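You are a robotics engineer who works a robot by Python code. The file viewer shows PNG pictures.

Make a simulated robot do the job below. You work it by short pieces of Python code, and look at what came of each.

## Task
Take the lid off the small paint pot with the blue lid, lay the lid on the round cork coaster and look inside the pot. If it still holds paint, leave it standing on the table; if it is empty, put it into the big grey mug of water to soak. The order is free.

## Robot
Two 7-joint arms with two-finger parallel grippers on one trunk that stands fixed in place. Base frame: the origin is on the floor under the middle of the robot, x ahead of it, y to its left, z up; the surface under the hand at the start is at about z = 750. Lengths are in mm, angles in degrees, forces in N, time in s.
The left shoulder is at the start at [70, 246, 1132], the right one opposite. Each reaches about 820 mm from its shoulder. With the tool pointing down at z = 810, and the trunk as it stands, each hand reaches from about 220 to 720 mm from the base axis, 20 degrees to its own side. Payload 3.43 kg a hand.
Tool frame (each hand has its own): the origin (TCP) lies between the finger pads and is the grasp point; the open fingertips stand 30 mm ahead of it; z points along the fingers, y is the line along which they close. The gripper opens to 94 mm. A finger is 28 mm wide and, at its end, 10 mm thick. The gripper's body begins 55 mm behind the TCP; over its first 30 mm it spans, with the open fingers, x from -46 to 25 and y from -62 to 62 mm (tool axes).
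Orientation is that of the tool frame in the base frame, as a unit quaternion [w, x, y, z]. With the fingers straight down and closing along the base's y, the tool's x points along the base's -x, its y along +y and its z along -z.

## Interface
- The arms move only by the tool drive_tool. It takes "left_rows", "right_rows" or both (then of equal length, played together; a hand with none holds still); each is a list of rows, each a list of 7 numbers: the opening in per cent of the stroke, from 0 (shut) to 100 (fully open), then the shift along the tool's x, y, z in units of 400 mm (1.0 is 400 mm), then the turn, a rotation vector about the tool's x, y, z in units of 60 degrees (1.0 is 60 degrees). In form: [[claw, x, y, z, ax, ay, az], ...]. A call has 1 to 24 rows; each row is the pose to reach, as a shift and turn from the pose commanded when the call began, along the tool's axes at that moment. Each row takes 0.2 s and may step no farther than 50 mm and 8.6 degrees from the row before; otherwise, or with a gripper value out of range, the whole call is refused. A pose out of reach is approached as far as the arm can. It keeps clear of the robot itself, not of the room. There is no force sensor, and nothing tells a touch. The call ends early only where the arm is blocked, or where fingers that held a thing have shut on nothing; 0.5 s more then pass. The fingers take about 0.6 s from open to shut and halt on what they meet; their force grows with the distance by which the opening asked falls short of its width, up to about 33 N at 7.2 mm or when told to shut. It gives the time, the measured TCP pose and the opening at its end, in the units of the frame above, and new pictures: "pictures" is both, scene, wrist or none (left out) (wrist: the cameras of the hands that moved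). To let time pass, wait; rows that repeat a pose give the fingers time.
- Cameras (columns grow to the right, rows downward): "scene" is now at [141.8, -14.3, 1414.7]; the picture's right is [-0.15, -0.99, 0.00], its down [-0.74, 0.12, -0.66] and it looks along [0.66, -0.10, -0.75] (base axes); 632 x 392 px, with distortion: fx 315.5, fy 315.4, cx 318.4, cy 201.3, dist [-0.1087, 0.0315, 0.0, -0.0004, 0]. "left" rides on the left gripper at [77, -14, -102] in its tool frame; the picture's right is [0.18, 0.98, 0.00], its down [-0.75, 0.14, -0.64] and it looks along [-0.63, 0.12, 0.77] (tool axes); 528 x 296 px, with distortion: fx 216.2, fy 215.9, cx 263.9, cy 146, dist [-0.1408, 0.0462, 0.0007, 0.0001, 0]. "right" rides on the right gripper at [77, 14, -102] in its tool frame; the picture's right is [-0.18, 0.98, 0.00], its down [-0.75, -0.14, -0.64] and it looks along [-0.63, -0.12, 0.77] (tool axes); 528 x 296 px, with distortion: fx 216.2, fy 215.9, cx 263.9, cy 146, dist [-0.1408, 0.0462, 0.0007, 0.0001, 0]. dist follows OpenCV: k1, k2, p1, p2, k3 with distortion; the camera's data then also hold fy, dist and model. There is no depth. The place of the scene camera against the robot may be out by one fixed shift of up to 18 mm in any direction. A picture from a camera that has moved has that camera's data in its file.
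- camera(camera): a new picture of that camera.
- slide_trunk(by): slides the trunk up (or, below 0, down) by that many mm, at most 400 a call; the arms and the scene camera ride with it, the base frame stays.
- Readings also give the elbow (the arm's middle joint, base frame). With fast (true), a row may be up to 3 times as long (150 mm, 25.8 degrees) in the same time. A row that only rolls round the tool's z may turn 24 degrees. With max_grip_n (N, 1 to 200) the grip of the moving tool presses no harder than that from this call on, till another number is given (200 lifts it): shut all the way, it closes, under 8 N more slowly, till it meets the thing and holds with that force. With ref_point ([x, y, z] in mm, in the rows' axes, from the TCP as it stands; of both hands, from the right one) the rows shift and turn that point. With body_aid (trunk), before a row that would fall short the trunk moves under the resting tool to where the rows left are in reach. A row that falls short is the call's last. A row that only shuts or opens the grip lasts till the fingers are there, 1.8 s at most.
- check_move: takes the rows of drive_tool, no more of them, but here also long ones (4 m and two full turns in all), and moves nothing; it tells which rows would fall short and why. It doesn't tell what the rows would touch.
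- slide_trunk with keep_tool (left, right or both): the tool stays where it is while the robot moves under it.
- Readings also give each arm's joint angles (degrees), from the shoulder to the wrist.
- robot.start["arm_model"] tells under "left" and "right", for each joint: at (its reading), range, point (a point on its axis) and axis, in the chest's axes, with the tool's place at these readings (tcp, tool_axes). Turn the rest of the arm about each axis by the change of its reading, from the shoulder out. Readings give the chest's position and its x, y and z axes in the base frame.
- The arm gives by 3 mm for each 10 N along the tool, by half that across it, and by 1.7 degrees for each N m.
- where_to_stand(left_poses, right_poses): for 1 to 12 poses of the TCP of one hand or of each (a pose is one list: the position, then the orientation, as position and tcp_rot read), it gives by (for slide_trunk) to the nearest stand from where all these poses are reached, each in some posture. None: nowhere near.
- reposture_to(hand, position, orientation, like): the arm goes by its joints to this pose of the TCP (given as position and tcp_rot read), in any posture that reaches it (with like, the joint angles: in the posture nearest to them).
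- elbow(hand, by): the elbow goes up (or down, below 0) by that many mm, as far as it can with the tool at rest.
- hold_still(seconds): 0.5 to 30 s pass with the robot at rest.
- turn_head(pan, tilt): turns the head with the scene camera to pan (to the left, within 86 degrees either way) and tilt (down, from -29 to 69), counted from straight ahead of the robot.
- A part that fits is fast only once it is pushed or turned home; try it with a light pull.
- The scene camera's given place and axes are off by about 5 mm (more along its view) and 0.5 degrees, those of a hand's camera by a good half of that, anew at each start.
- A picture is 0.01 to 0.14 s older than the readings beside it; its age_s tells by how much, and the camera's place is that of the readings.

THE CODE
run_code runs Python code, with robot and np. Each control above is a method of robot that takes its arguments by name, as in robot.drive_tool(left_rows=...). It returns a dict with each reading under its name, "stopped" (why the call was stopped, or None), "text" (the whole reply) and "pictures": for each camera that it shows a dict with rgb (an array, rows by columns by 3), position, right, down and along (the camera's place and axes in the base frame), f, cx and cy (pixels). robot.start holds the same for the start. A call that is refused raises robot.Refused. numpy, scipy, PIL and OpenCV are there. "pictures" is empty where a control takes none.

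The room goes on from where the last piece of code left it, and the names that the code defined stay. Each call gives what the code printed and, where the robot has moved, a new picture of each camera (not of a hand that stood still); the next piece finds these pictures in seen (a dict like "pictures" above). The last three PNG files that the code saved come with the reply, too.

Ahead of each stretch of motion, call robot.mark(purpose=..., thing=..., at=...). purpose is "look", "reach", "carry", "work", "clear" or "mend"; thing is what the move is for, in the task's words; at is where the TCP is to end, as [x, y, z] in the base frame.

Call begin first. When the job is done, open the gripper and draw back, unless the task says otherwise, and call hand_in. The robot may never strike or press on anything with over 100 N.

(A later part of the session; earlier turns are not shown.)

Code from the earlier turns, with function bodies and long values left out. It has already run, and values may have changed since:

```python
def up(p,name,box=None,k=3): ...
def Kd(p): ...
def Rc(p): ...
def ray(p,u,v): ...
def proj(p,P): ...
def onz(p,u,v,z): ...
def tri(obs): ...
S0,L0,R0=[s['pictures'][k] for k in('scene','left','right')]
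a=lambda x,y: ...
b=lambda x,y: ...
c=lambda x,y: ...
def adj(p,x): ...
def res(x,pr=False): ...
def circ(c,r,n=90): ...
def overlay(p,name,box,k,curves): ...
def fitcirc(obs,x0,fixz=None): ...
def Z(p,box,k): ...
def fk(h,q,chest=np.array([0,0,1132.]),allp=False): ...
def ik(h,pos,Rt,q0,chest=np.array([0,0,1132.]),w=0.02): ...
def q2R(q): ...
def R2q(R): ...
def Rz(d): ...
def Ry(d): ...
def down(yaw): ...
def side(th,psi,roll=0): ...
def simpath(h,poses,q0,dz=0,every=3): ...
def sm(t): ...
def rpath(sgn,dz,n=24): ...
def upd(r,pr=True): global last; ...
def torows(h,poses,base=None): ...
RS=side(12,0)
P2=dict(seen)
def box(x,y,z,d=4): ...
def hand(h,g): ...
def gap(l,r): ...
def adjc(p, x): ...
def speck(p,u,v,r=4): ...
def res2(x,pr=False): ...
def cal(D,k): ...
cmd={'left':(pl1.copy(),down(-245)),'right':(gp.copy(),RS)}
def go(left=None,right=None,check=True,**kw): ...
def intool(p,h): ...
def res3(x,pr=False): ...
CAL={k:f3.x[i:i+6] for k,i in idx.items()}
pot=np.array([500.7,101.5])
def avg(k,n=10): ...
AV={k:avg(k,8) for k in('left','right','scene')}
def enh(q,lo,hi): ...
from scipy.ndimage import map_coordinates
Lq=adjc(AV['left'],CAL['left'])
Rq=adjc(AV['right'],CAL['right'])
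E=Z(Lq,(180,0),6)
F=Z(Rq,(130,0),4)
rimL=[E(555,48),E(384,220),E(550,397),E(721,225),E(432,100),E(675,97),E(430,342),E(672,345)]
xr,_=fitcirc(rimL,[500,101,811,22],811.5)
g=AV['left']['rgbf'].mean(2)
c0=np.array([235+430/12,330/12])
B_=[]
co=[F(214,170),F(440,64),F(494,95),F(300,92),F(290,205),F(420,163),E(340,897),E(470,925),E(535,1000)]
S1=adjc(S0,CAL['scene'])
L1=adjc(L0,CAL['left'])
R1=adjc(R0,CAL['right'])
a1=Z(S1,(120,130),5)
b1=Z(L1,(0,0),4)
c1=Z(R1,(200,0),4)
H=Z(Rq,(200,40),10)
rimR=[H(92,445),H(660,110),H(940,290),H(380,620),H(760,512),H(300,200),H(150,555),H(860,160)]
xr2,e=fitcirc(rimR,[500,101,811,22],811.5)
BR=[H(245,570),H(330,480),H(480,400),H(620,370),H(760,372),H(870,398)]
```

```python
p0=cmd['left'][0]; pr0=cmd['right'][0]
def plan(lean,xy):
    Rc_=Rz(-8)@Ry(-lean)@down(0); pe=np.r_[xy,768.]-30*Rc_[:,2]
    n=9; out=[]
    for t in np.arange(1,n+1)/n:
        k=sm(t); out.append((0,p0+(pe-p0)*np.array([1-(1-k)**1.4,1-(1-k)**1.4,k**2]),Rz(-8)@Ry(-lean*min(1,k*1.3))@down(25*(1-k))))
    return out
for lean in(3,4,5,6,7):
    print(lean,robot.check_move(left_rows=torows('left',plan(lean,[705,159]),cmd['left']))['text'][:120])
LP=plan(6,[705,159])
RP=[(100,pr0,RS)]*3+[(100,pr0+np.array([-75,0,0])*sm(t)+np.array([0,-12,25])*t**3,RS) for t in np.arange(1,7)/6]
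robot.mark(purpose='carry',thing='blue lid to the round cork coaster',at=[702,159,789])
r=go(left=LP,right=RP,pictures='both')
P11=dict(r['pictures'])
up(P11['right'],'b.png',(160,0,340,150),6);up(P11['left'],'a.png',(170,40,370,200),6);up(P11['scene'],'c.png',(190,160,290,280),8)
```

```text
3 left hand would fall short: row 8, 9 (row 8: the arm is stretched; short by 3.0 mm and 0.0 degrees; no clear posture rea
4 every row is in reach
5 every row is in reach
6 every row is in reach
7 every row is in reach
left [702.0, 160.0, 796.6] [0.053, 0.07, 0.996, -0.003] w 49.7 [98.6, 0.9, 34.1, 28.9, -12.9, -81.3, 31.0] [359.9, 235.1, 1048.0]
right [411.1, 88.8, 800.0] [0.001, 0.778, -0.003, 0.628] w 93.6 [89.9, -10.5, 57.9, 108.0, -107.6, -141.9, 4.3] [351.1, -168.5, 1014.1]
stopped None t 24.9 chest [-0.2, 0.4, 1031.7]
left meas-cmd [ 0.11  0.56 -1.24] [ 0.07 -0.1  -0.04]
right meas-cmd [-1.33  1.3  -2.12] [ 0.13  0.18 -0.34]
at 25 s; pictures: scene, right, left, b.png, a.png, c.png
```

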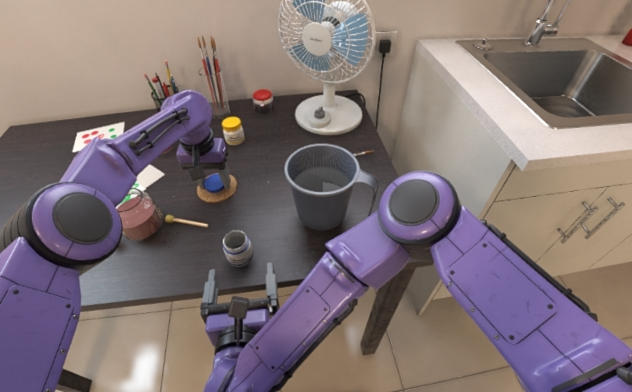

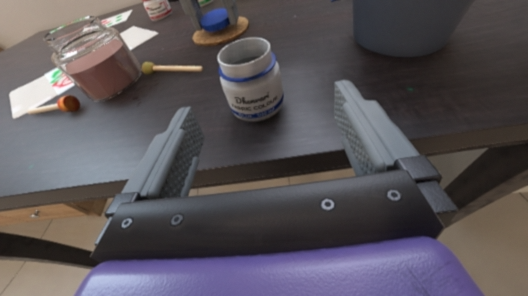

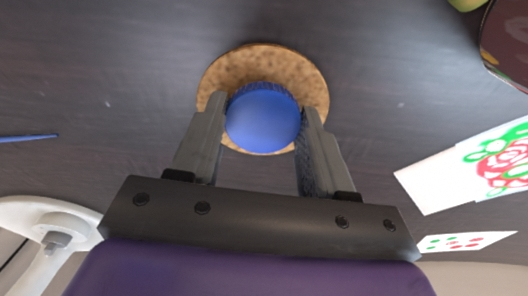

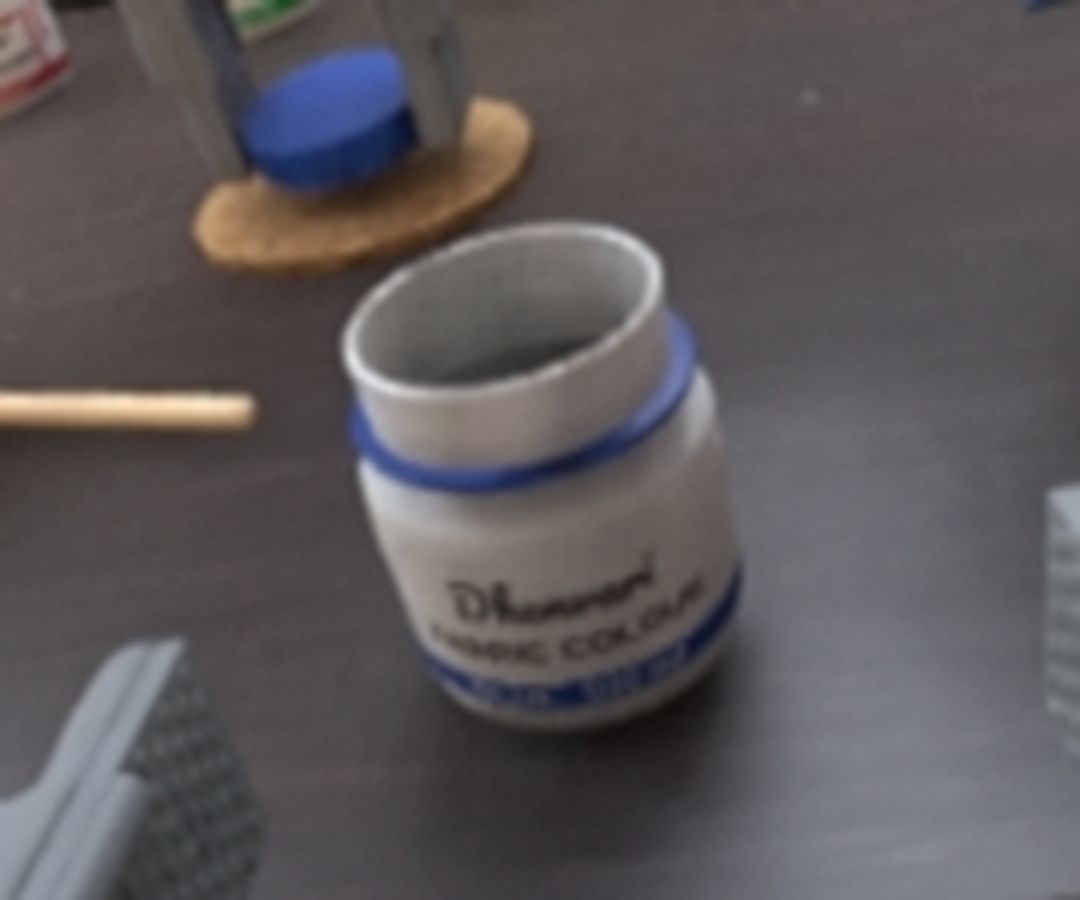

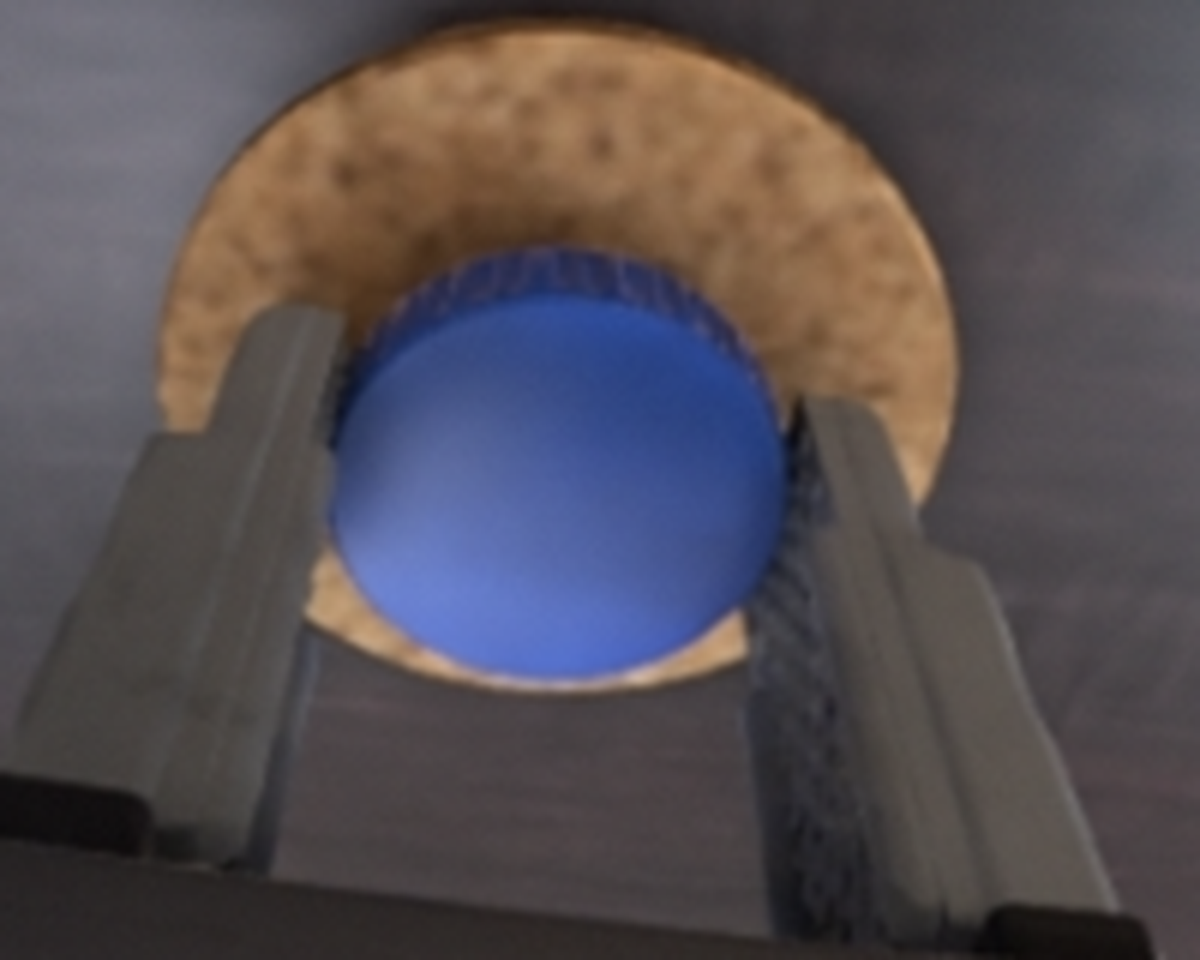

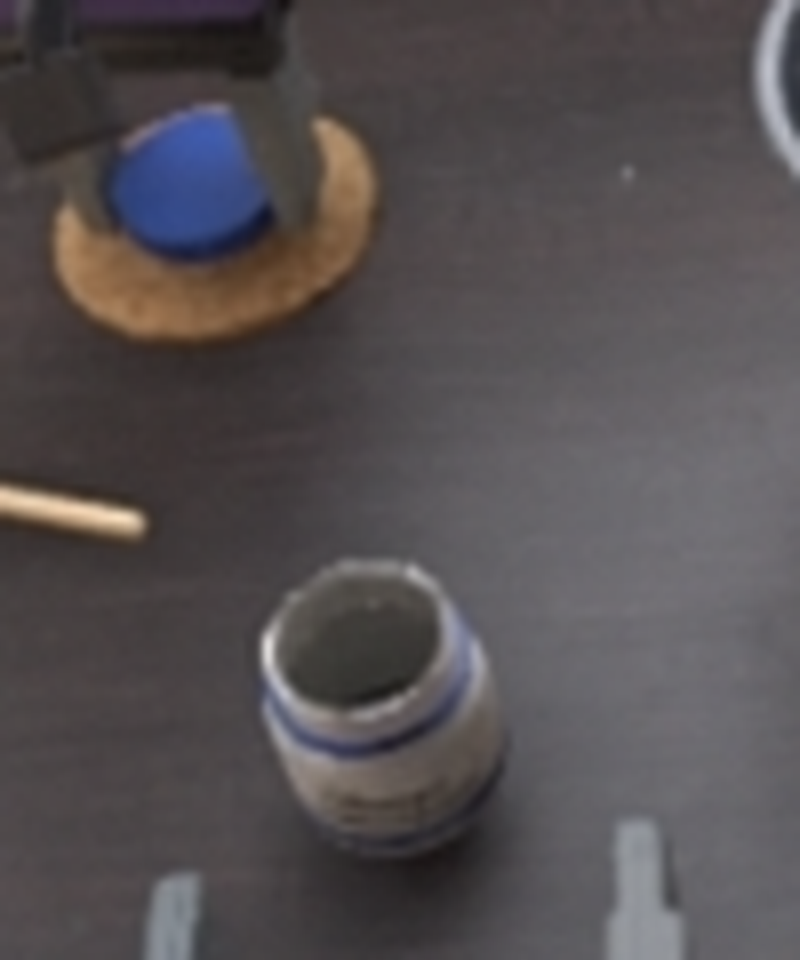

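```python
E=Z(cal(P11,'left'),(170,40),6);F=Z(cal(P11,'right'),(160,0),6);G=Z(cal(P11,'scene'),(190,160),8)
cl=[E(160,380),E(215,195),E(350,78),E(550,25),E(750,68),E(890,180),E(958,370),E(930,495),E(315,620),E(440,675),E(550,690),E(740,655)]
print(fitcirc(cl+[F(195,228),F(532,128),F(490,97),F(280,262),F(420,232),G(55,250),G(378,190),G(190,335),G(330,120),G(320,285)],[709,159,757,51]))
for z in(752,754,756,758): print(z,fitcirc(cl,[709,159,757,51],z)[0])
print('speck',tri([G(628,172),F(810,97),(cal(P11,'left'),107.5,104)]))
print('pot rim',fitcirc([F(347,350),F(570,226),F(657,275),F(450,392),F(590,350),F(430,262)],[500,101,811,22],811.5))
```

```text
(array([710.67, 161.36, 755.5 ,  50.95]), array([-1. , -1.3, -0.8,  0.2,  0.5,  0.3,  0.3,  0.8, -0.6, -0.3, -0.3,
       -0.4, -0.7, -0.1,  3.1, -0.5,  2. , -1.1,  0.1,  0.9, -0.5, -0.5,
       -0. ]))
752 [713.2  162.17 757.    52.03]
754 [711.71 162.16 757.    51.27]
756 [710.23 162.15 757.    50.52]
758 [708.75 162.14 757.    49.76]
speck (array([712.85,  32.1 , 750.42]), [0.1, 0.1, 0.0])
pot rim (array([499.5 , 100.88, 811.  ,  21.86]), array([ 0.4,  0.6,  0. ,  0.2, -0.5, -0.8,  0. ]))
at 25 s; pictures: none, as the robot has not moved
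```

```python
p0,Ra=cmd['left']; Rb=Rz(-8)@Ry(-4.8)@down(0); pe=np.array([702.5,160.5,787.8])
robot.mark(purpose='carry',thing='blue lid to the round cork coaster',at=[702.5,161,786.6])
r=go(left=[(0,p0+(pe-p0)*.65,Rb),(0,pe,Rb)],pictures='none')
assert not r['stopped']
robot.mark(purpose='clear',thing='blue lid',at=[698,160,822])
r=go(left=[(70,pe,Rb),(70,pe+[-1,0,12],Rb),(70,pe+[-5,0,36],Rb)],pictures='wrist')
up(r['pictures']['left'],'a.png',(170,20,370,180),5)
p0=cmd['left'][0]; ph=np.array([500.3,101.0,858.])
LP=[(70,p0+(ph-p0)*np.array([sm(t),sm(t),t])+[0,0,30*np.sin(np.pi*t)],Rz(-8)@Ry(-4.8*(1-sm(t)))@down(0)) for t in np.arange(1,9)/8]
robot.mark(purpose='reach',thing='empty paint pot',at=[500.5,101.5,832])
r=go(left=LP,pictures='both')
P12=dict(r['pictures']); P12['right']=robot.camera(camera='right')['pictures']['right']
up(P12['right'],'b.png',(160,0,340,150),6);up(P12['left'],'c.png',(170,30,370,190),6)
```

```text
left [701.8, 160.1, 787.9] [0.045, 0.071, 0.996, -0.003] w 49.7 [95.0, -0.8, 34.6, 22.9, -11.7, -84.5, 30.4] [359.5, 222.4, 1034.8]
right [410.8, 88.9, 800.1] [0.002, 0.778, -0.004, 0.628] w 93.6 [89.9, -10.6, 57.9, 107.9, -107.6, -142.0, 4.4] [351.9, -168.1, 1011.9]
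stopped None t 25.7 chest [0.8, 0.6, 1032.7]
left meas-cmd [-0.7 -0.4  0.1] [-0.03 -0.37 -0.15]
right meas-cmd [-1.63  1.4  -2.02] [ 0.11  0.18 -0.5 ]
left [696.1, 160.3, 821.6] [0.045, 0.07, 0.997, -0.003] w 65.7 [102.6, 1.8, 34.0, 32.5, -11.5, -83.7, 32.8] [357.0, 241.8, 1071.6]
right [411.2, 88.8, 801.8] [0.002, 0.778, -0.004, 0.628] w 93.6 [90.0, -10.4, 57.9, 108.1, -107.6, -142.0, 4.4] [350.5, -171.4, 1014.9]
stopped None t 27.1 chest [-0.5, 0.1, 1031.2]
left meas-cmd [-1.4 -0.2 -2.2] [-0.03 -0.37 -0.03]
right meas-cmd [-1.23  1.3  -0.32] [ 0.11  0.18 -0.5 ]
left [500.3, 102.8, 855.8] [0.002, 0.07, 0.998, -0.001] w 65.7 [136.9, 11.5, 33.5, 98.6, -21.3, -62.6, 53.3] [284.1, 287.8, 1225.8]
right [411.4, 89.1, 801.6] [0.001, 0.778, -0.003, 0.628] w 93.6 [89.9, -10.6, 57.7, 107.9, -107.7, -141.8, 4.4] [350.0, -166.8, 1016.3]
stopped None t 29.1 chest [0.6, 0.3, 1033.2]
left meas-cmd [ 0.   1.8 -2.2] [-0.13 -0.22 -0.02]
right meas-cmd [-1.03  1.6  -0.52] [ 0.13  0.18 -0.34]
at 29 s; pictures: scene, left, a.png, b.png, c.png
```

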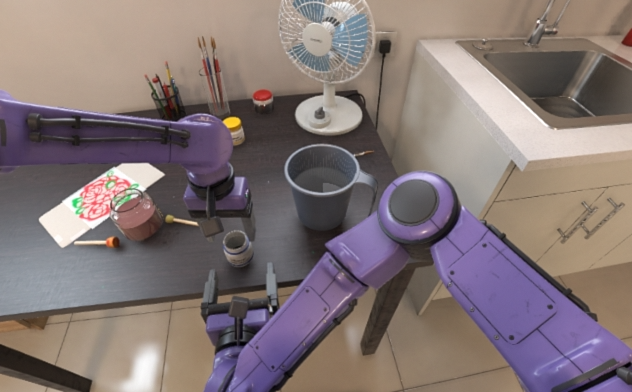

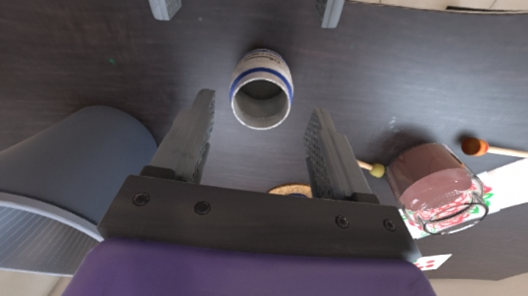

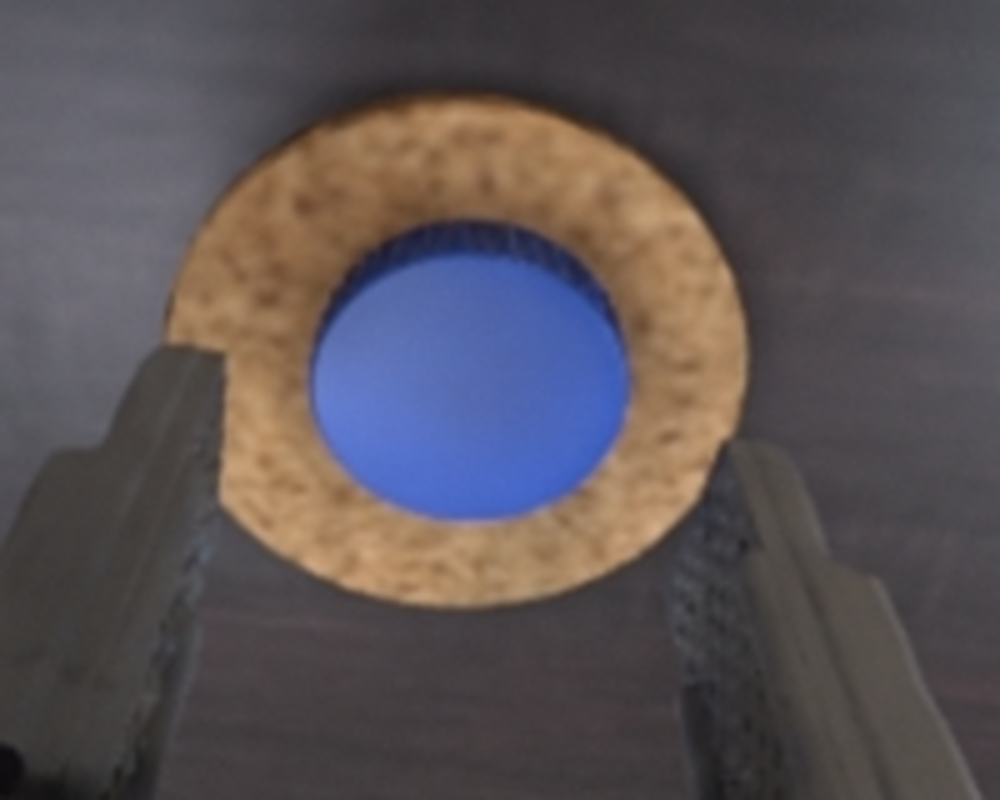

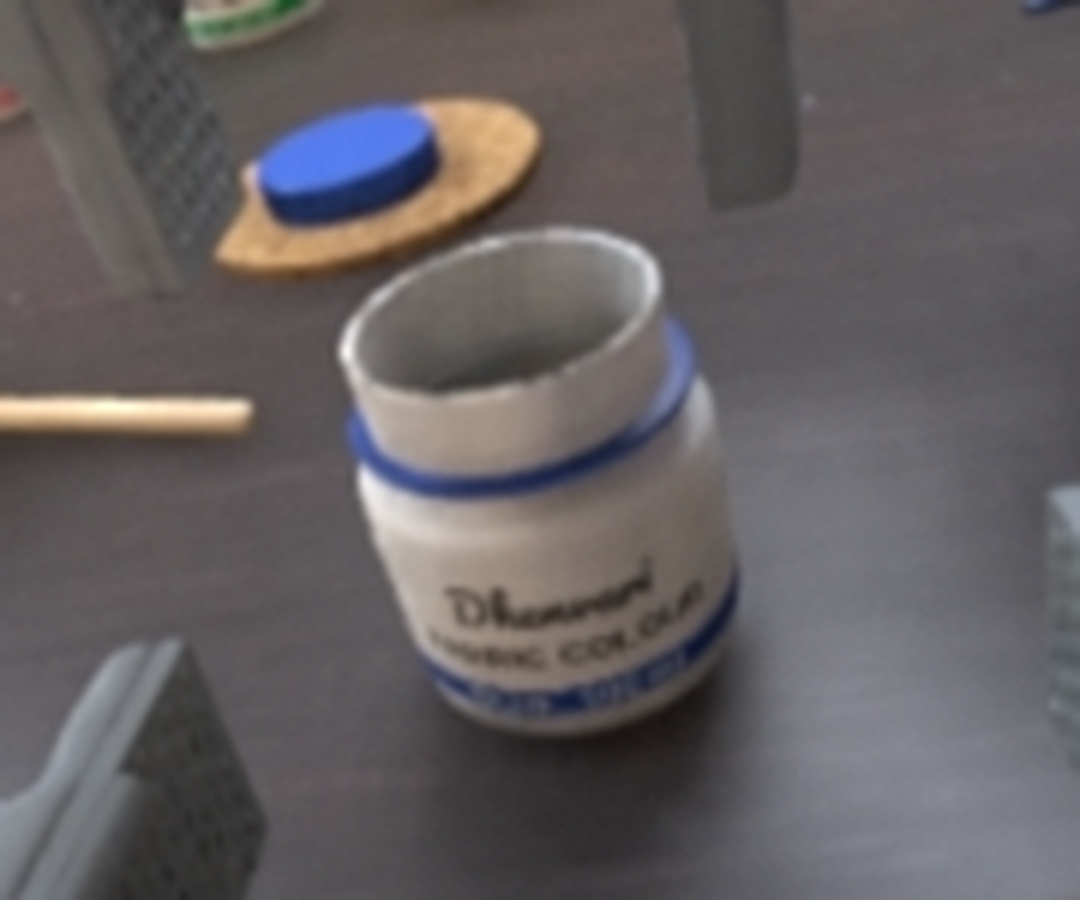

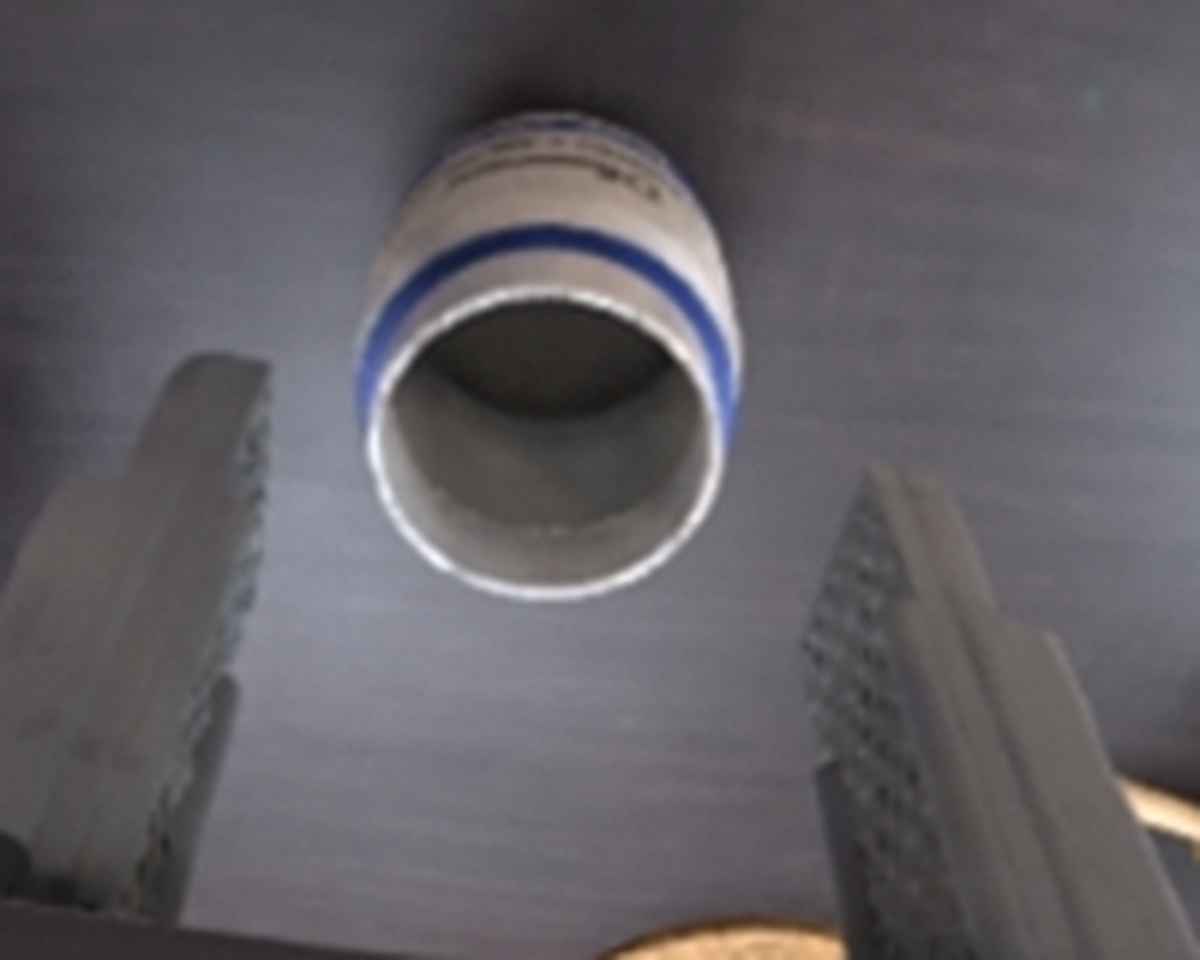

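```python
E=Z(cal(P12,'left'),(170,30),6);F=Z(cal(P12,'right'),(160,0),6)
rimL=[E(374,440),E(545,292),E(719,440),E(550,595),E(420,338),E(670,335),E(425,553),E(670,553)]
rimR=[F(345,355),F(570,232),F(655,280),F(450,398),F(590,355),F(430,267)]
xr,e=fitcirc(rimL+rimR,[500,101,811,22]);print(xr,e)
fl=[E(425,360),E(480,402),E(545,418),E(615,404),E(675,365)]
for z in(748,752,756,760,770): print(z,np.array([np.linalg.norm(onz(*o,z)[:2]-xr[:2]) for o in fl]))
print(P12['left']['rgb'][83:95,252:270].mean((0,1)))
overlay(cal(P12,'right'),'b.png',(160,0,340,150),6,[circ([*xr[:2],z],r_) for z,r_ in[(xr[2],22),(800,25.7),(750.3,25)]])
a1=Z(S1,(120,130),5);b1=Z(L1,(0,0),4);c1=Z(R1,(200,0),4)
print('mug',fitcirc([a1(840,365),a1(1010,235),a1(1175,360),a1(1010,492),a1(885,450),a1(890,275),a1(1130,272),c1(740,165),c1(341,230),c1(500,395),c1(690,50),c1(440,45),b1(100,130),b1(397,350),b1(310,448),b1(290,200),b1(50,275)],[600,-80,900,65]))
print('water',fitcirc([a1(1000,335),a1(900,380),a1(1100,362),c1(652,150),c1(600,55),c1(490,318),c1(605,265),b1(175,200),b1(230,305),b1(340,375)],[600,-80,840,55]))
up(P2['right'],'a.png',(250,0,440,150),6)
```

```text
[504.65 102.5  808.39  22.69] [-0.6  0.1  0.5 -0.2 -0.2  0.8 -0.2  0.6 -0.6  1.   0.7 -0.4 -0.3 -1.2
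 -0. ]
748 [26.53 26.32 26.34 26.16 27.02]
752 [25.09 24.38 24.22 24.26 25.66]
756 [23.73 22.47 22.11 22.39 24.38]
760 [22.46 20.58 19.99 20.56 23.2 ]
770 [19.78 16.07 14.71 16.23 20.75]
[45.68 42.91 40.57]
mug (array([596.22, -85.71, 886.42,  75.82]), array([-0.2,  0.7, -1.1,  2. ,  0.9, -1.6,  1.4,  0.7, -0.8, -0.7, -1.8,
       -2.7,  1. ,  0.5,  0.3,  0.2,  1.5, -0. ]))
water (array([596.36, -86.35, 831.62,  62.44]), array([-1.1, -0.8, -0. ,  1.8, -2.2,  0.4,  1.3,  1.5, -0.7, -0.2, -0. ]))
at 29 s; pictures: b.png, a.png
```

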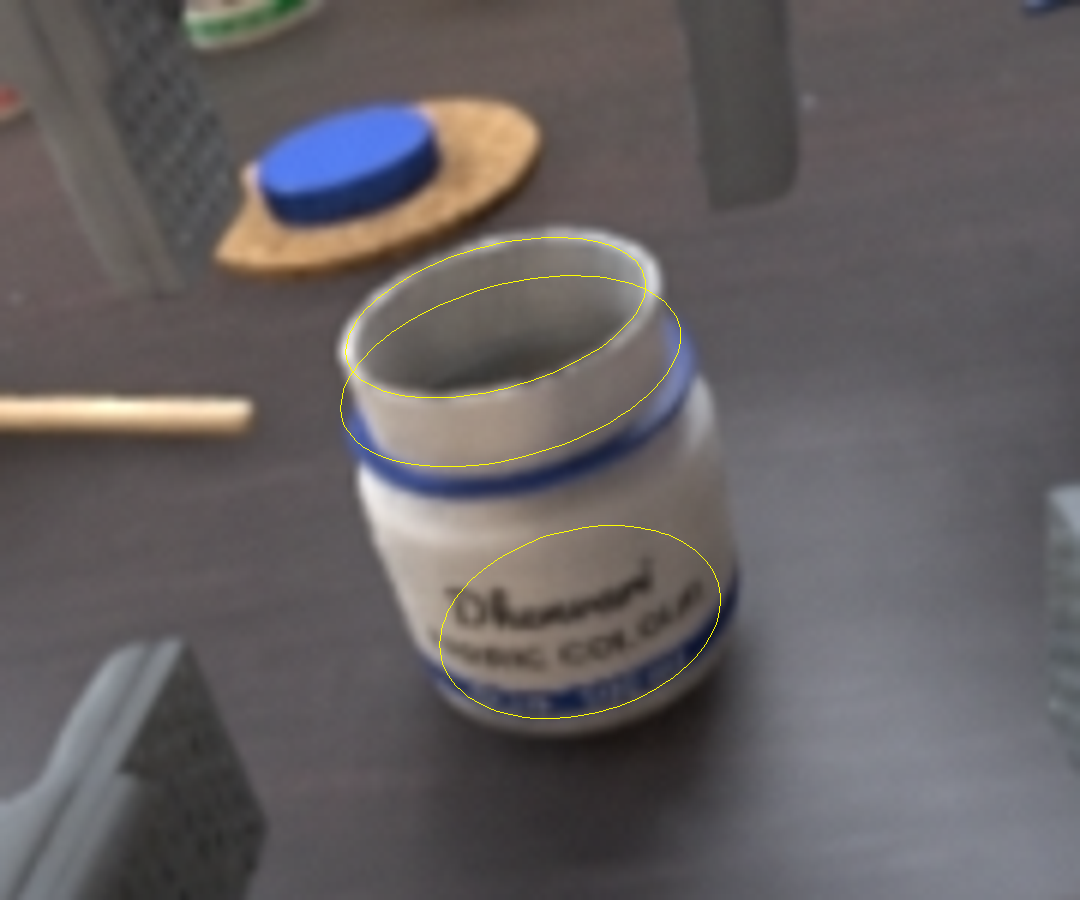

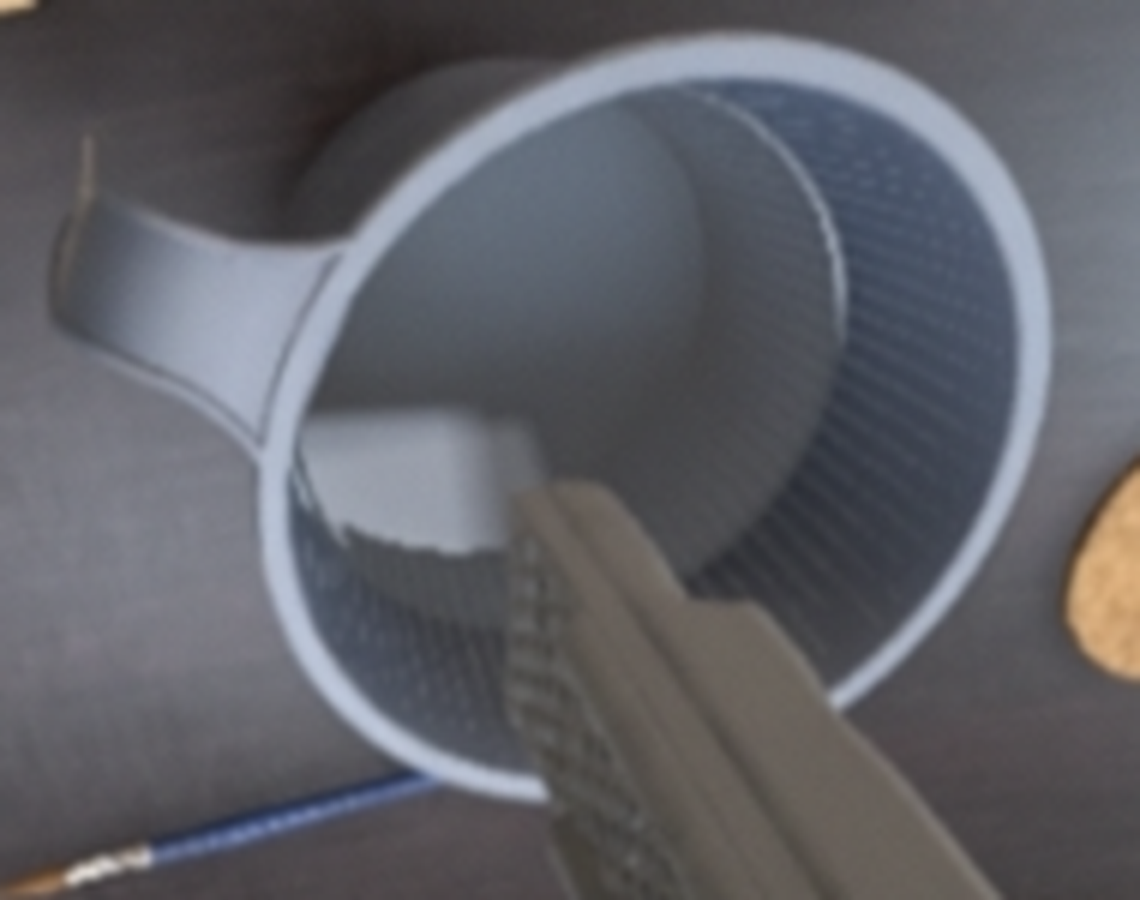

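```python
p0,Ra=cmd['left']; pg=np.array([500.8,100.3,833.0])
robot.mark(purpose='reach',thing='empty paint pot',at=[501,101.5,831.5])
r=go(left=[(66,p0+(pg-p0)*sm(t),Ra) for t in(1/3,2/3,1)]+[(0,pg,Ra)],pictures='wrist',max_grip_n=15)
P13=dict(r['pictures']); P13['right']=robot.camera(camera='right')['pictures']['right']
up(P13['right'],'b.png',(160,0,340,150),6)
mug=np.array([596,-86.])
def bez(P,t):
    P=np.array(P,float)
    while len(P)>1: P=P[:-1]*(1-t)+P[1:]*t
    return P[0]
ctrl=[pg,pg+[0,0,170],pg+[10,-20,185],np.r_[mug,1020],np.r_[mug,985]]
LP=[(0,bez(ctrl,.5*t+.5*sm(t) if t>.3 else (.5*t+.5*sm(t))*(.6+.4*t/.3)),Ra) for t in np.arange(1,15)/14]
for g_,p,R in LP: print(np.round(p),'side gap',round(np.linalg.norm(p[:2]-mug)-76-28),'over rim',round(p[2]-82-888))
print(robot.check_move(left_rows=torows('left',LP+[(0,np.r_[mug,838],Ra)],cmd['left']))['text'])
```

```text
left [500.0, 102.5, 831.1] [0.001, 0.071, 0.997, -0.001] w 43.8 [134.4, 10.2, 32.3, 98.5, -23.2, -59.0, 52.6] [294.0, 282.9, 1215.4]
right [411.2, 89.1, 801.6] [0.002, 0.778, -0.004, 0.628] w 93.6 [89.9, -10.6, 57.7, 107.9, -107.7, -141.8, 4.4] [350.0, -166.8, 1016.3]
stopped None t 31.4 chest [0.5, 0.3, 1033.2]
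left meas-cmd [-0.8  2.2 -1.9] [-0.12 -0.11 -0.15]
right meas-cmd [-1.23  1.6  -0.52] [ 0.11  0.18 -0.5 ]
[501. 100. 853.] side gap 105 over rim -117
[501.  99. 881.] side gap 104 over rim -89
[503.  96. 915.] side gap 101 over rim -55
[507.  88. 949.] side gap 92 over rim -21
[514.  75. 973.] side gap 77 over rim 3
[523.  57. 990.] side gap 57 over rim 20
[ 534.   35. 1001.] side gap 31 over rim 31
[ 548.    8. 1007.] side gap 2 over rim 37
[ 562.  -19. 1008.] side gap -29 over rim 38
[ 574.  -44. 1007.] side gap -57 over rim 37
[ 585.  -64. 1002.] side gap -79 over rim 32
[592. -77. 997.] side gap -94 over rim 27
[595. -84. 991.] side gap -102 over rim 21
[596. -86. 985.] side gap -104 over rim 15
left hand would fall short: row 12, 13, 14, 15 (row 12: the arm would meet the robot's body; short by 15.0 mm and 0.0 degrees; another posture of the arm reaches the last pose; with body_aid the robot looks for a place from which the rows are in reach)
at 31 s; pictures: scene, left, b.png
```

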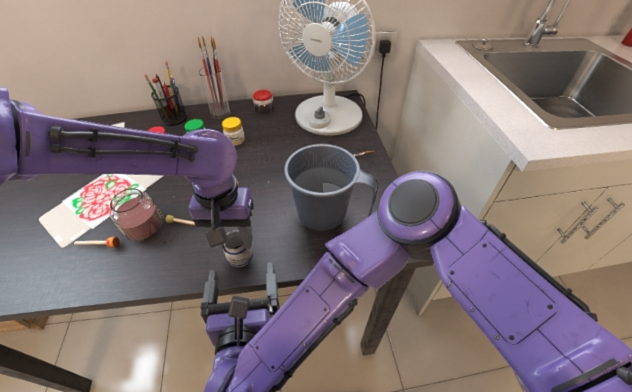

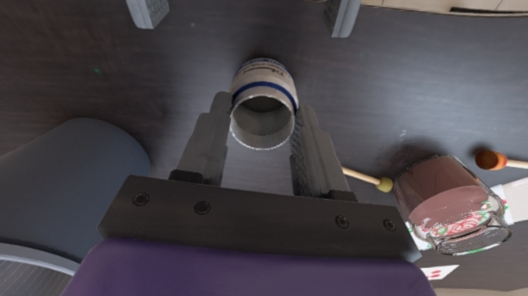

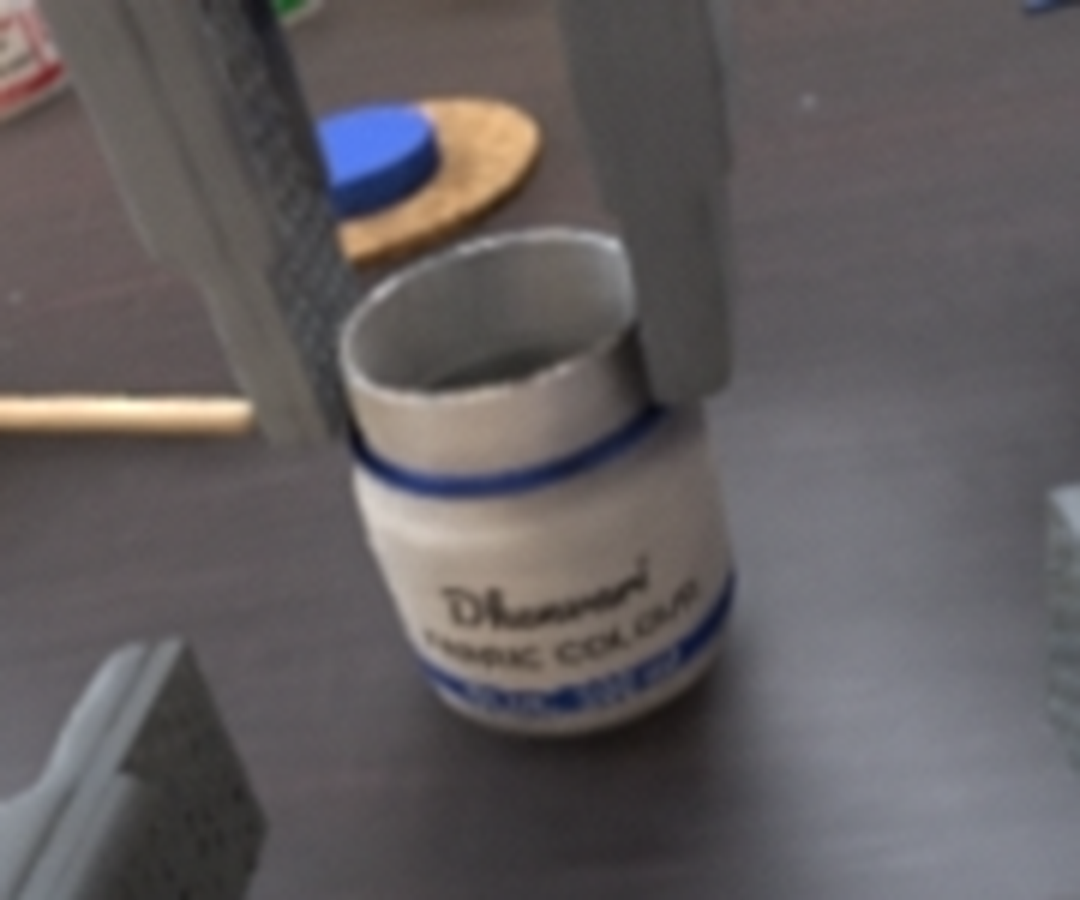

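```python
ts=np.arange(1,15)/14
def carry(yaw,zend=838):
    P=[(0,bez(ctrl,.5*t+.5*sm(t) if t>.3 else (.5*t+.5*sm(t))*(.6+.4*t/.3)),down(-8+(yaw+8)*t)) for t in ts]
    return P,P+[(0,np.r_[mug,z],down(yaw)) for z in(940,890,zend,900,960)]
simpath('left',carry(-8)[1],last['left_joint angles'],-100,2)
for yaw in(-80,-60,-45,-32,-20,15,40):
    print(yaw,robot.check_move(left_rows=torows('left',carry(yaw)[1],cmd['left']))['text'][:200])
```

```text
1 [501.  99. 881.] [139.  12.  34.  97. -18. -67.  54.] 0.0 4 [ 276.  288. 1233.]
3 [507.  88. 949.] [144.  11.  38.  92. -10. -78.  55.] 0.0 6 [ 259.  285. 1250.]
5 [523.  57. 990.] [143.   6.  41.  81.  -3. -88.  58.] 0.0 6 [ 263.  259. 1249.]
7 [ 548.    8. 1007.] [137.  -3.  43.  65.   3. -96.  61.] 0.0 9 [ 283.  213. 1227.]
9 [ 574.  -44. 1007.] [ 126.  -14.   43.   42.    8. -108.   65.] 0.0 13 [ 305.  155. 1178.]
11 [592. -77. 997.] [ 108.  -23.   79.   15.  -24. -125.   74.] 4.5 36 [ 314.  106. 1107.]
12 [595. -84. 991.] [ 106.  -23.   89.   15.  -35. -125.   75.] 8.0 11 [ 315.  106. 1102.]
13 [596. -86. 985.] [ 105.  -23.   90.   15.  -37. -124.   75.] 8.2 2 [ 316.  106. 1100.]
14 [596. -86. 940.] [ 101.  -23.   89.   16.  -42. -120.   73.] 2.6 5 [ 320.  106. 1079.]
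15 [596. -86. 890.] [  96.  -21.   87.   22.  -45. -114.   72.] 0.0 6 [ 329.  117. 1058.]
17 [596. -86. 900.] [  97.  -21.   87.   20.  -44. -116.   72.] 0.0 8 [ 327.  113. 1062.]
18 [596. -86. 960.] [ 103.  -23.   90.   16.  -40. -122.   74.] 4.8 7 [ 318.  106. 1088.]
-80 left hand would fall short: row 12, 13, 14, 15, 16, 19 (row 12: the arm would meet the robot's body; short by 10.0 mm and 3.0 degrees; the last pose is in reach with the trunk moved by 50.0 mm; with b
-60 left hand would fall short: row 12, 13, 14, 15, 16, 19 (row 12: the arm would meet the robot's body; short by 11.0 mm and 3.0 degrees; the last pose is in reach with the trunk moved by 50.0 mm; with b
-45 left hand would fall short: row 12, 13, 14, 15, 16, 19 (row 12: the arm would meet the robot's body; short by 11.0 mm and 2.0 degrees; the last pose is in reach with the trunk moved by 100.0 mm; with 
-32 left hand would fall short: row 12, 13, 14, 15, 19 (row 12: the arm would meet the robot's body; short by 13.0 mm and 1.0 degrees; the last pose is in reach with the trunk moved by 100.0 mm; with body
-20 left hand would fall short: row 12, 13, 14, 15, 16, 19 (row 12: the arm would meet the robot's body; short by 14.0 mm and 1.0 degrees; the last pose is in reach with the trunk moved by 100.0 mm; with 
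15 left hand would fall short: row 12, 13, 14, 15, 19 (row 12: joint 2 at its end (1 is at the shoulder); short by 8.0 mm and 1.0 degrees; the last pose is in reach with the trunk moved by 100.0 mm; with
40 left hand would fall short: row 12, 13, 14, 15, 19 (row 12: joint 2 at its end (1 is at the shoulder); short by 8.0 mm and 2.0 degrees; the last pose is in reach with the trunk moved by 100.0 mm; with
at 31 s; pictures: scene
```

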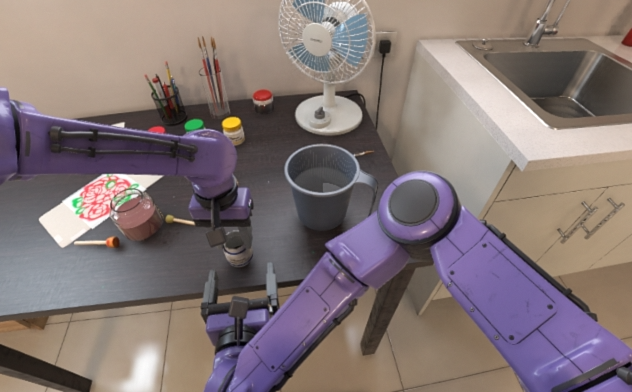

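```python
ud=np.array([.845,-.534])
def ori(yaw,lean): return Rz(-32)@Ry(-lean)@down(yaw+32)
def carry(yaw,lean,off,lean_end=0):
    top=mug-ud*(off+82*np.sin(np.radians(lean))*.8); end=mug-ud*(off+82*np.sin(np.radians(lean_end))*.8)
    ctrl=[pg,pg+[0,0,170],pg+[10,-20,185],np.r_[top,1018],np.r_[top,980]]
    P=[(0,bez(ctrl,.5*t+.5*sm(t) if t>.3 else (.5*t+.5*sm(t))*(.6+.4*t/.3)),ori(-8+(yaw+8)*sm(t),lean*sm(t))) for t in ts]
    Dn=[(0,np.r_[top+(end-top)*k,980+(839-980)*k],ori(yaw,lean+(lean_end-lean)*k)) for k in (.2,.4,.6,.8,1)]
    return P,Dn
for yaw,lean,off,le in[(-20,6,8,0),(-20,8,10,0),(-20,8,8,2),(-20,10,10,2),(-32,8,12,0)]:
    P,Dn=carry(yaw,lean,off,le)
    print(yaw,lean,off,le,robot.check_move(left_rows=torows('left',P+Dn+Dn[::-1][1:]+P[-1:],cmd['left']))['text'][:150])
P,Dn=carry(-20,8,10,0); simpath('left',P+Dn,last['left_joint angles'],-100,2)
```

```text
-20 6 8 0 every row is in reach
-20 8 10 0 every row is in reach
-20 8 8 2 every row is in reach
-20 10 10 2 every row is in reach
-32 8 12 0 every row is in reach
1 [501.  99. 881.] [139.  12.  34.  98. -19. -66.  53.] 0.0 4 [ 275.  289. 1234.]
3 [506.  89. 949.] [144.  13.  38.  94. -12. -76.  53.] 0.0 5 [ 256.  291. 1251.]
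5 [520.  59. 990.] [144.   9.  42.  86.  -7. -83.  53.] 0.0 4 [ 258.  273. 1253.]
7 [ 540.   13. 1006.] [140.   2.  45.  74.  -5. -87.  53.] 0.0 6 [ 273.  237. 1240.]
9 [ 562.  -36. 1004.] [134.  -6.  46.  60.  -3. -90.  52.] 0.0 7 [ 290.  194. 1215.]
11 [576. -68. 993.] [128. -12.  47.  51.  -3. -92.  51.] 0.0 4 [ 301.  165. 1189.]
13 [580. -76. 980.] [127. -13.  46.  49.  -4. -90.  50.] 0.0 1 [ 304.  158. 1181.]
15 [583. -78. 924.] [120. -16.  44.  47.  -6. -88.  49.] 0.0 3 [ 316.  148. 1152.]
17 [586. -80. 867.] [112. -19.  41.  41.  -7. -89.  49.] 0.0 4 [ 326.  134. 1112.]
at 31 s; pictures: scene
```

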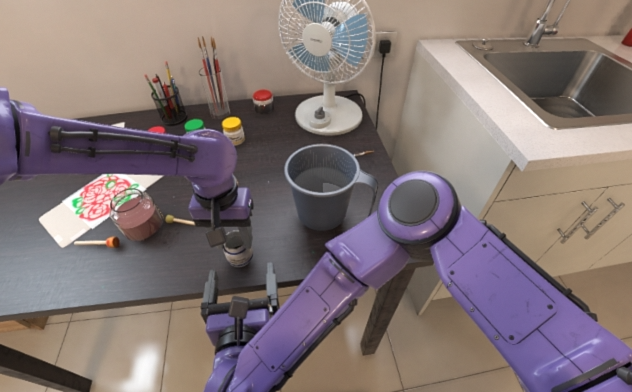

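```python
P,Dn=carry(-20,6,8,0)
robot.mark(purpose='carry',thing='empty paint pot into the big grey mug of water',at=[589,-82,837])
r=go(left=P,pictures='both')
P14=dict(r['pictures'])
overlay(cal(P14,'left'),'a.png',(130,0,400,210),5,[circ([*mug,887],75.5),circ([*mug,832],62.4)])
up(P14['scene'],'b.png',(240,60,400,240),6)
```

```text
left [583.6, -76.4, 978.7] [0.049, 0.172, 0.984, -0.021] w 43.8 [124.4, -15.8, 44.7, 43.4, -0.6, -94.8, 50.5] [306.2, 147.4, 1167.6]
right [411.3, 89.0, 801.6] [0.002, 0.778, -0.004, 0.628] w 93.6 [89.9, -10.6, 57.7, 107.8, -107.8, -141.7, 4.4] [350.0, -166.8, 1016.3]
stopped None t 34.8 chest [0.6, 0.3, 1033.5]
left meas-cmd [ 0.15  1.67 -1.3 ] [-0.17 -0.02  0.16]
right meas-cmd [-1.13  1.5  -0.52] [ 0.11  0.18 -0.5 ]
at 35 s; pictures: scene, left, a.png, b.png
```

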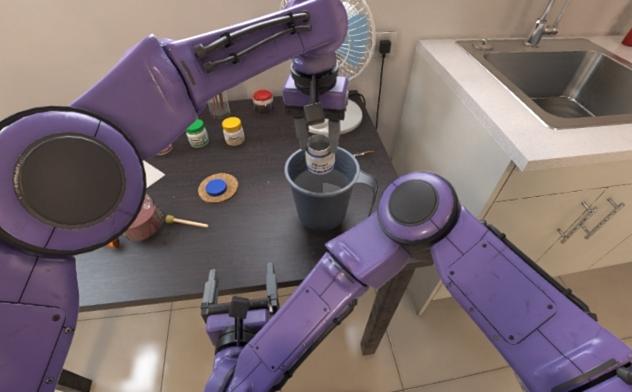

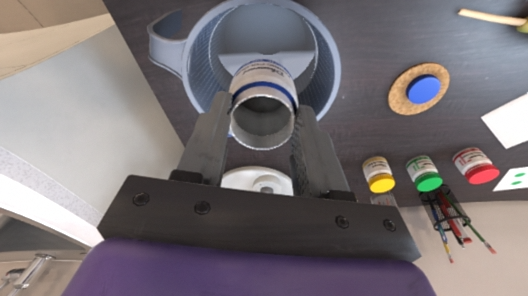

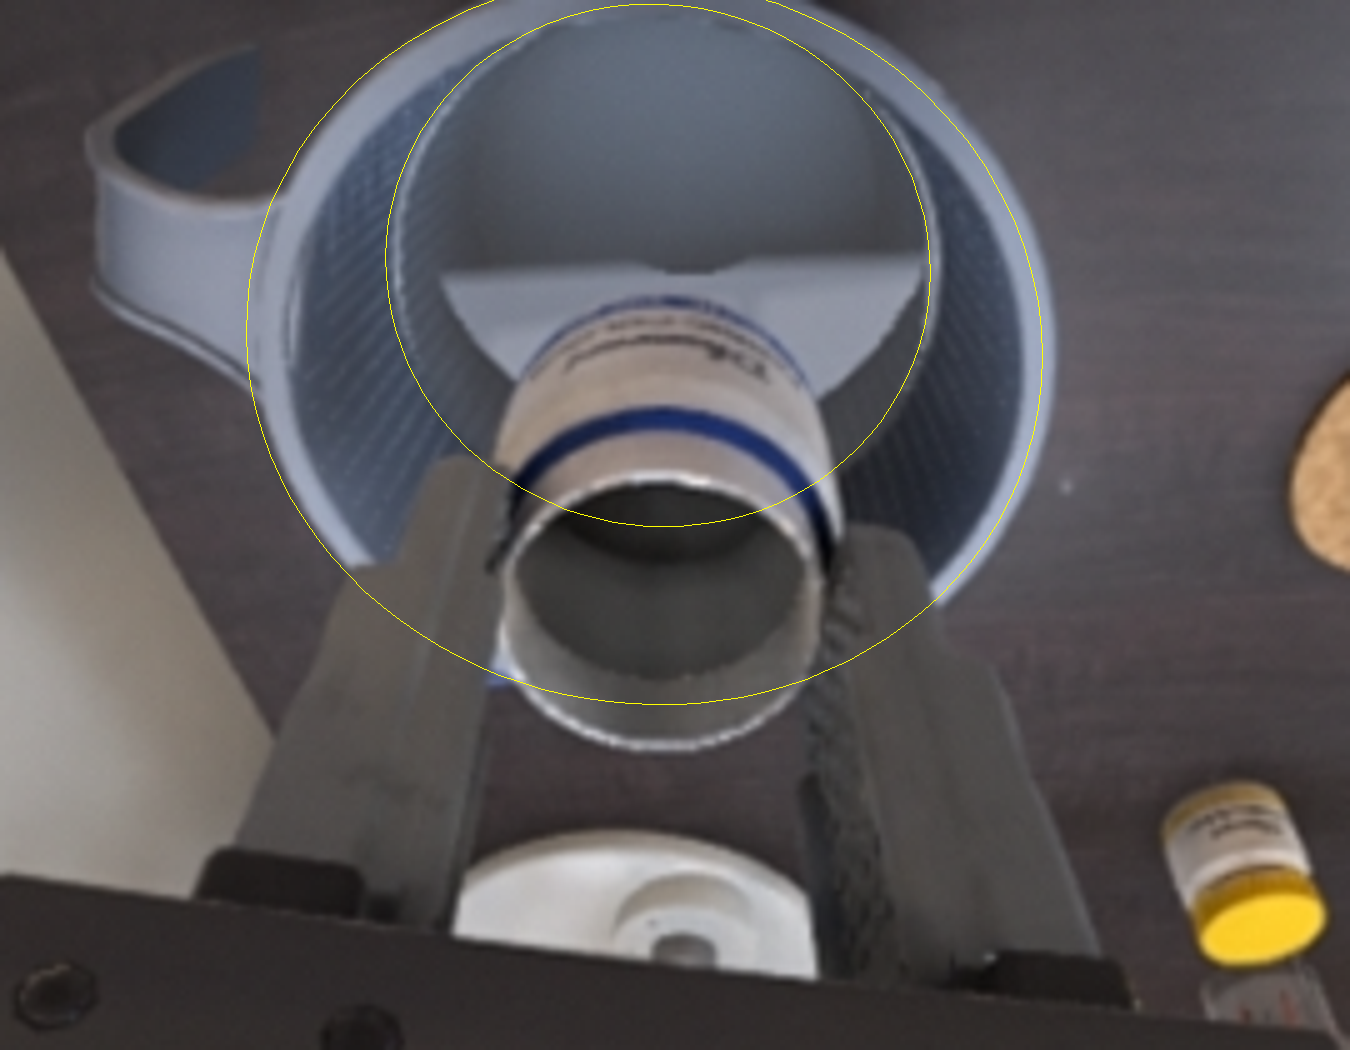

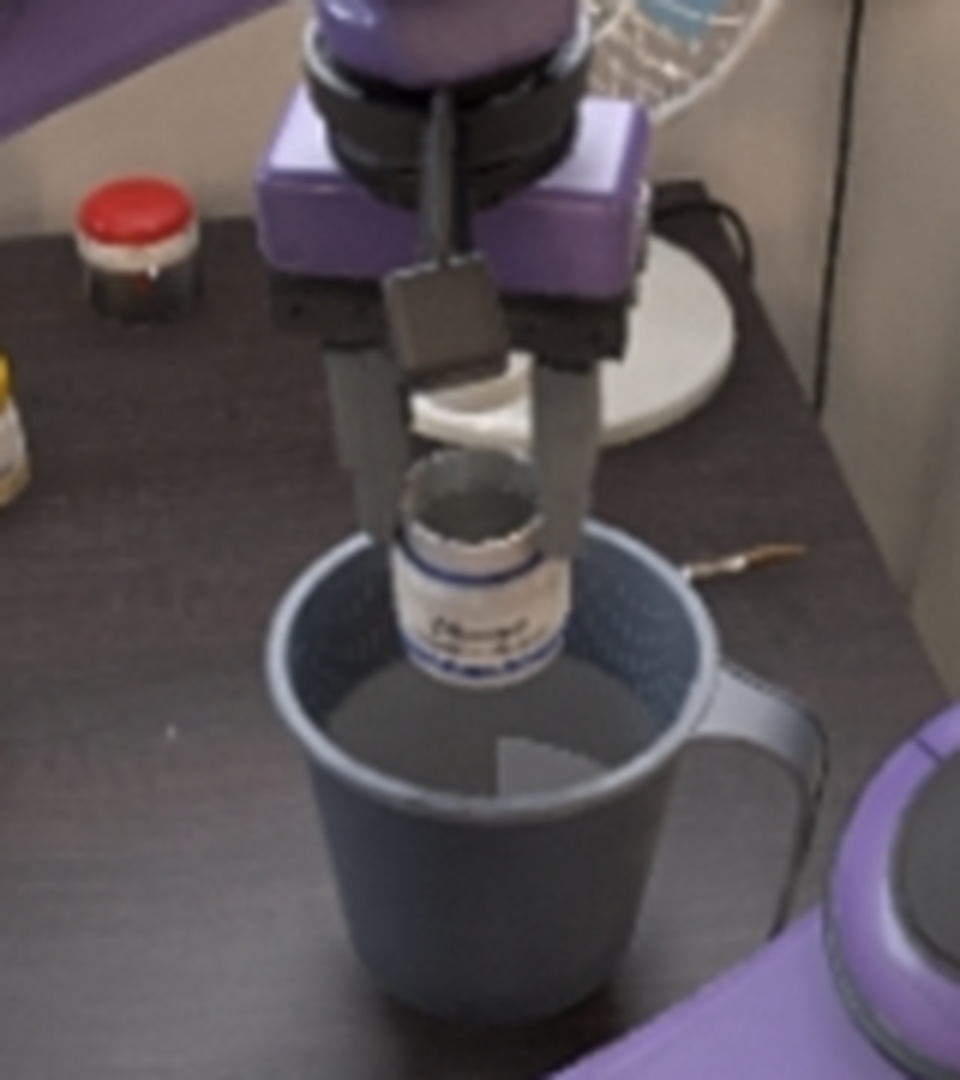

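```python
ptop=cmd['left'][0].copy(); pend=np.r_[mug-ud*8,839.5]
def along(k): return ptop+(pend-ptop)*k, ori(-20,6*(1-k))
ks=[.08,.22,.38,.52,.63,.72,.8,.87,.93,.975,1]
robot.mark(purpose='carry',thing='empty paint pot into the big grey mug of water',at=[589,-80,838])
r=go(left=[(0,*along(k)) for k in ks],pictures='both')
P15=dict(r['pictures'])
up(P15['left'],'a.png',(100,0,430,230),4)
up(P15['scene'],'b.png',(240,80,400,250),6)
```

```text
left [589.2, -82.0, 839.0] [0.003, 0.173, 0.985, 0.001] w 44.2 [106.9, -21.3, 39.3, 35.4, -6.5, -89.9, 47.8] [327.4, 122.0, 1087.0]
right [411.3, 88.9, 801.6] [0.002, 0.778, -0.004, 0.628] w 93.6 [89.9, -10.6, 57.7, 107.9, -107.7, -141.8, 4.3] [350.0, -166.8, 1016.3]
stopped None t 37.5 chest [0.6, 0.1, 1033.0]
left meas-cmd [-0.04 -0.27 -0.5 ] [ 0.05 -0.36  0.08]
right meas-cmd [-1.13  1.4  -0.52] [ 0.11  0.18 -0.5 ]
at 37 s; pictures: scene, left, a.png, b.png
```

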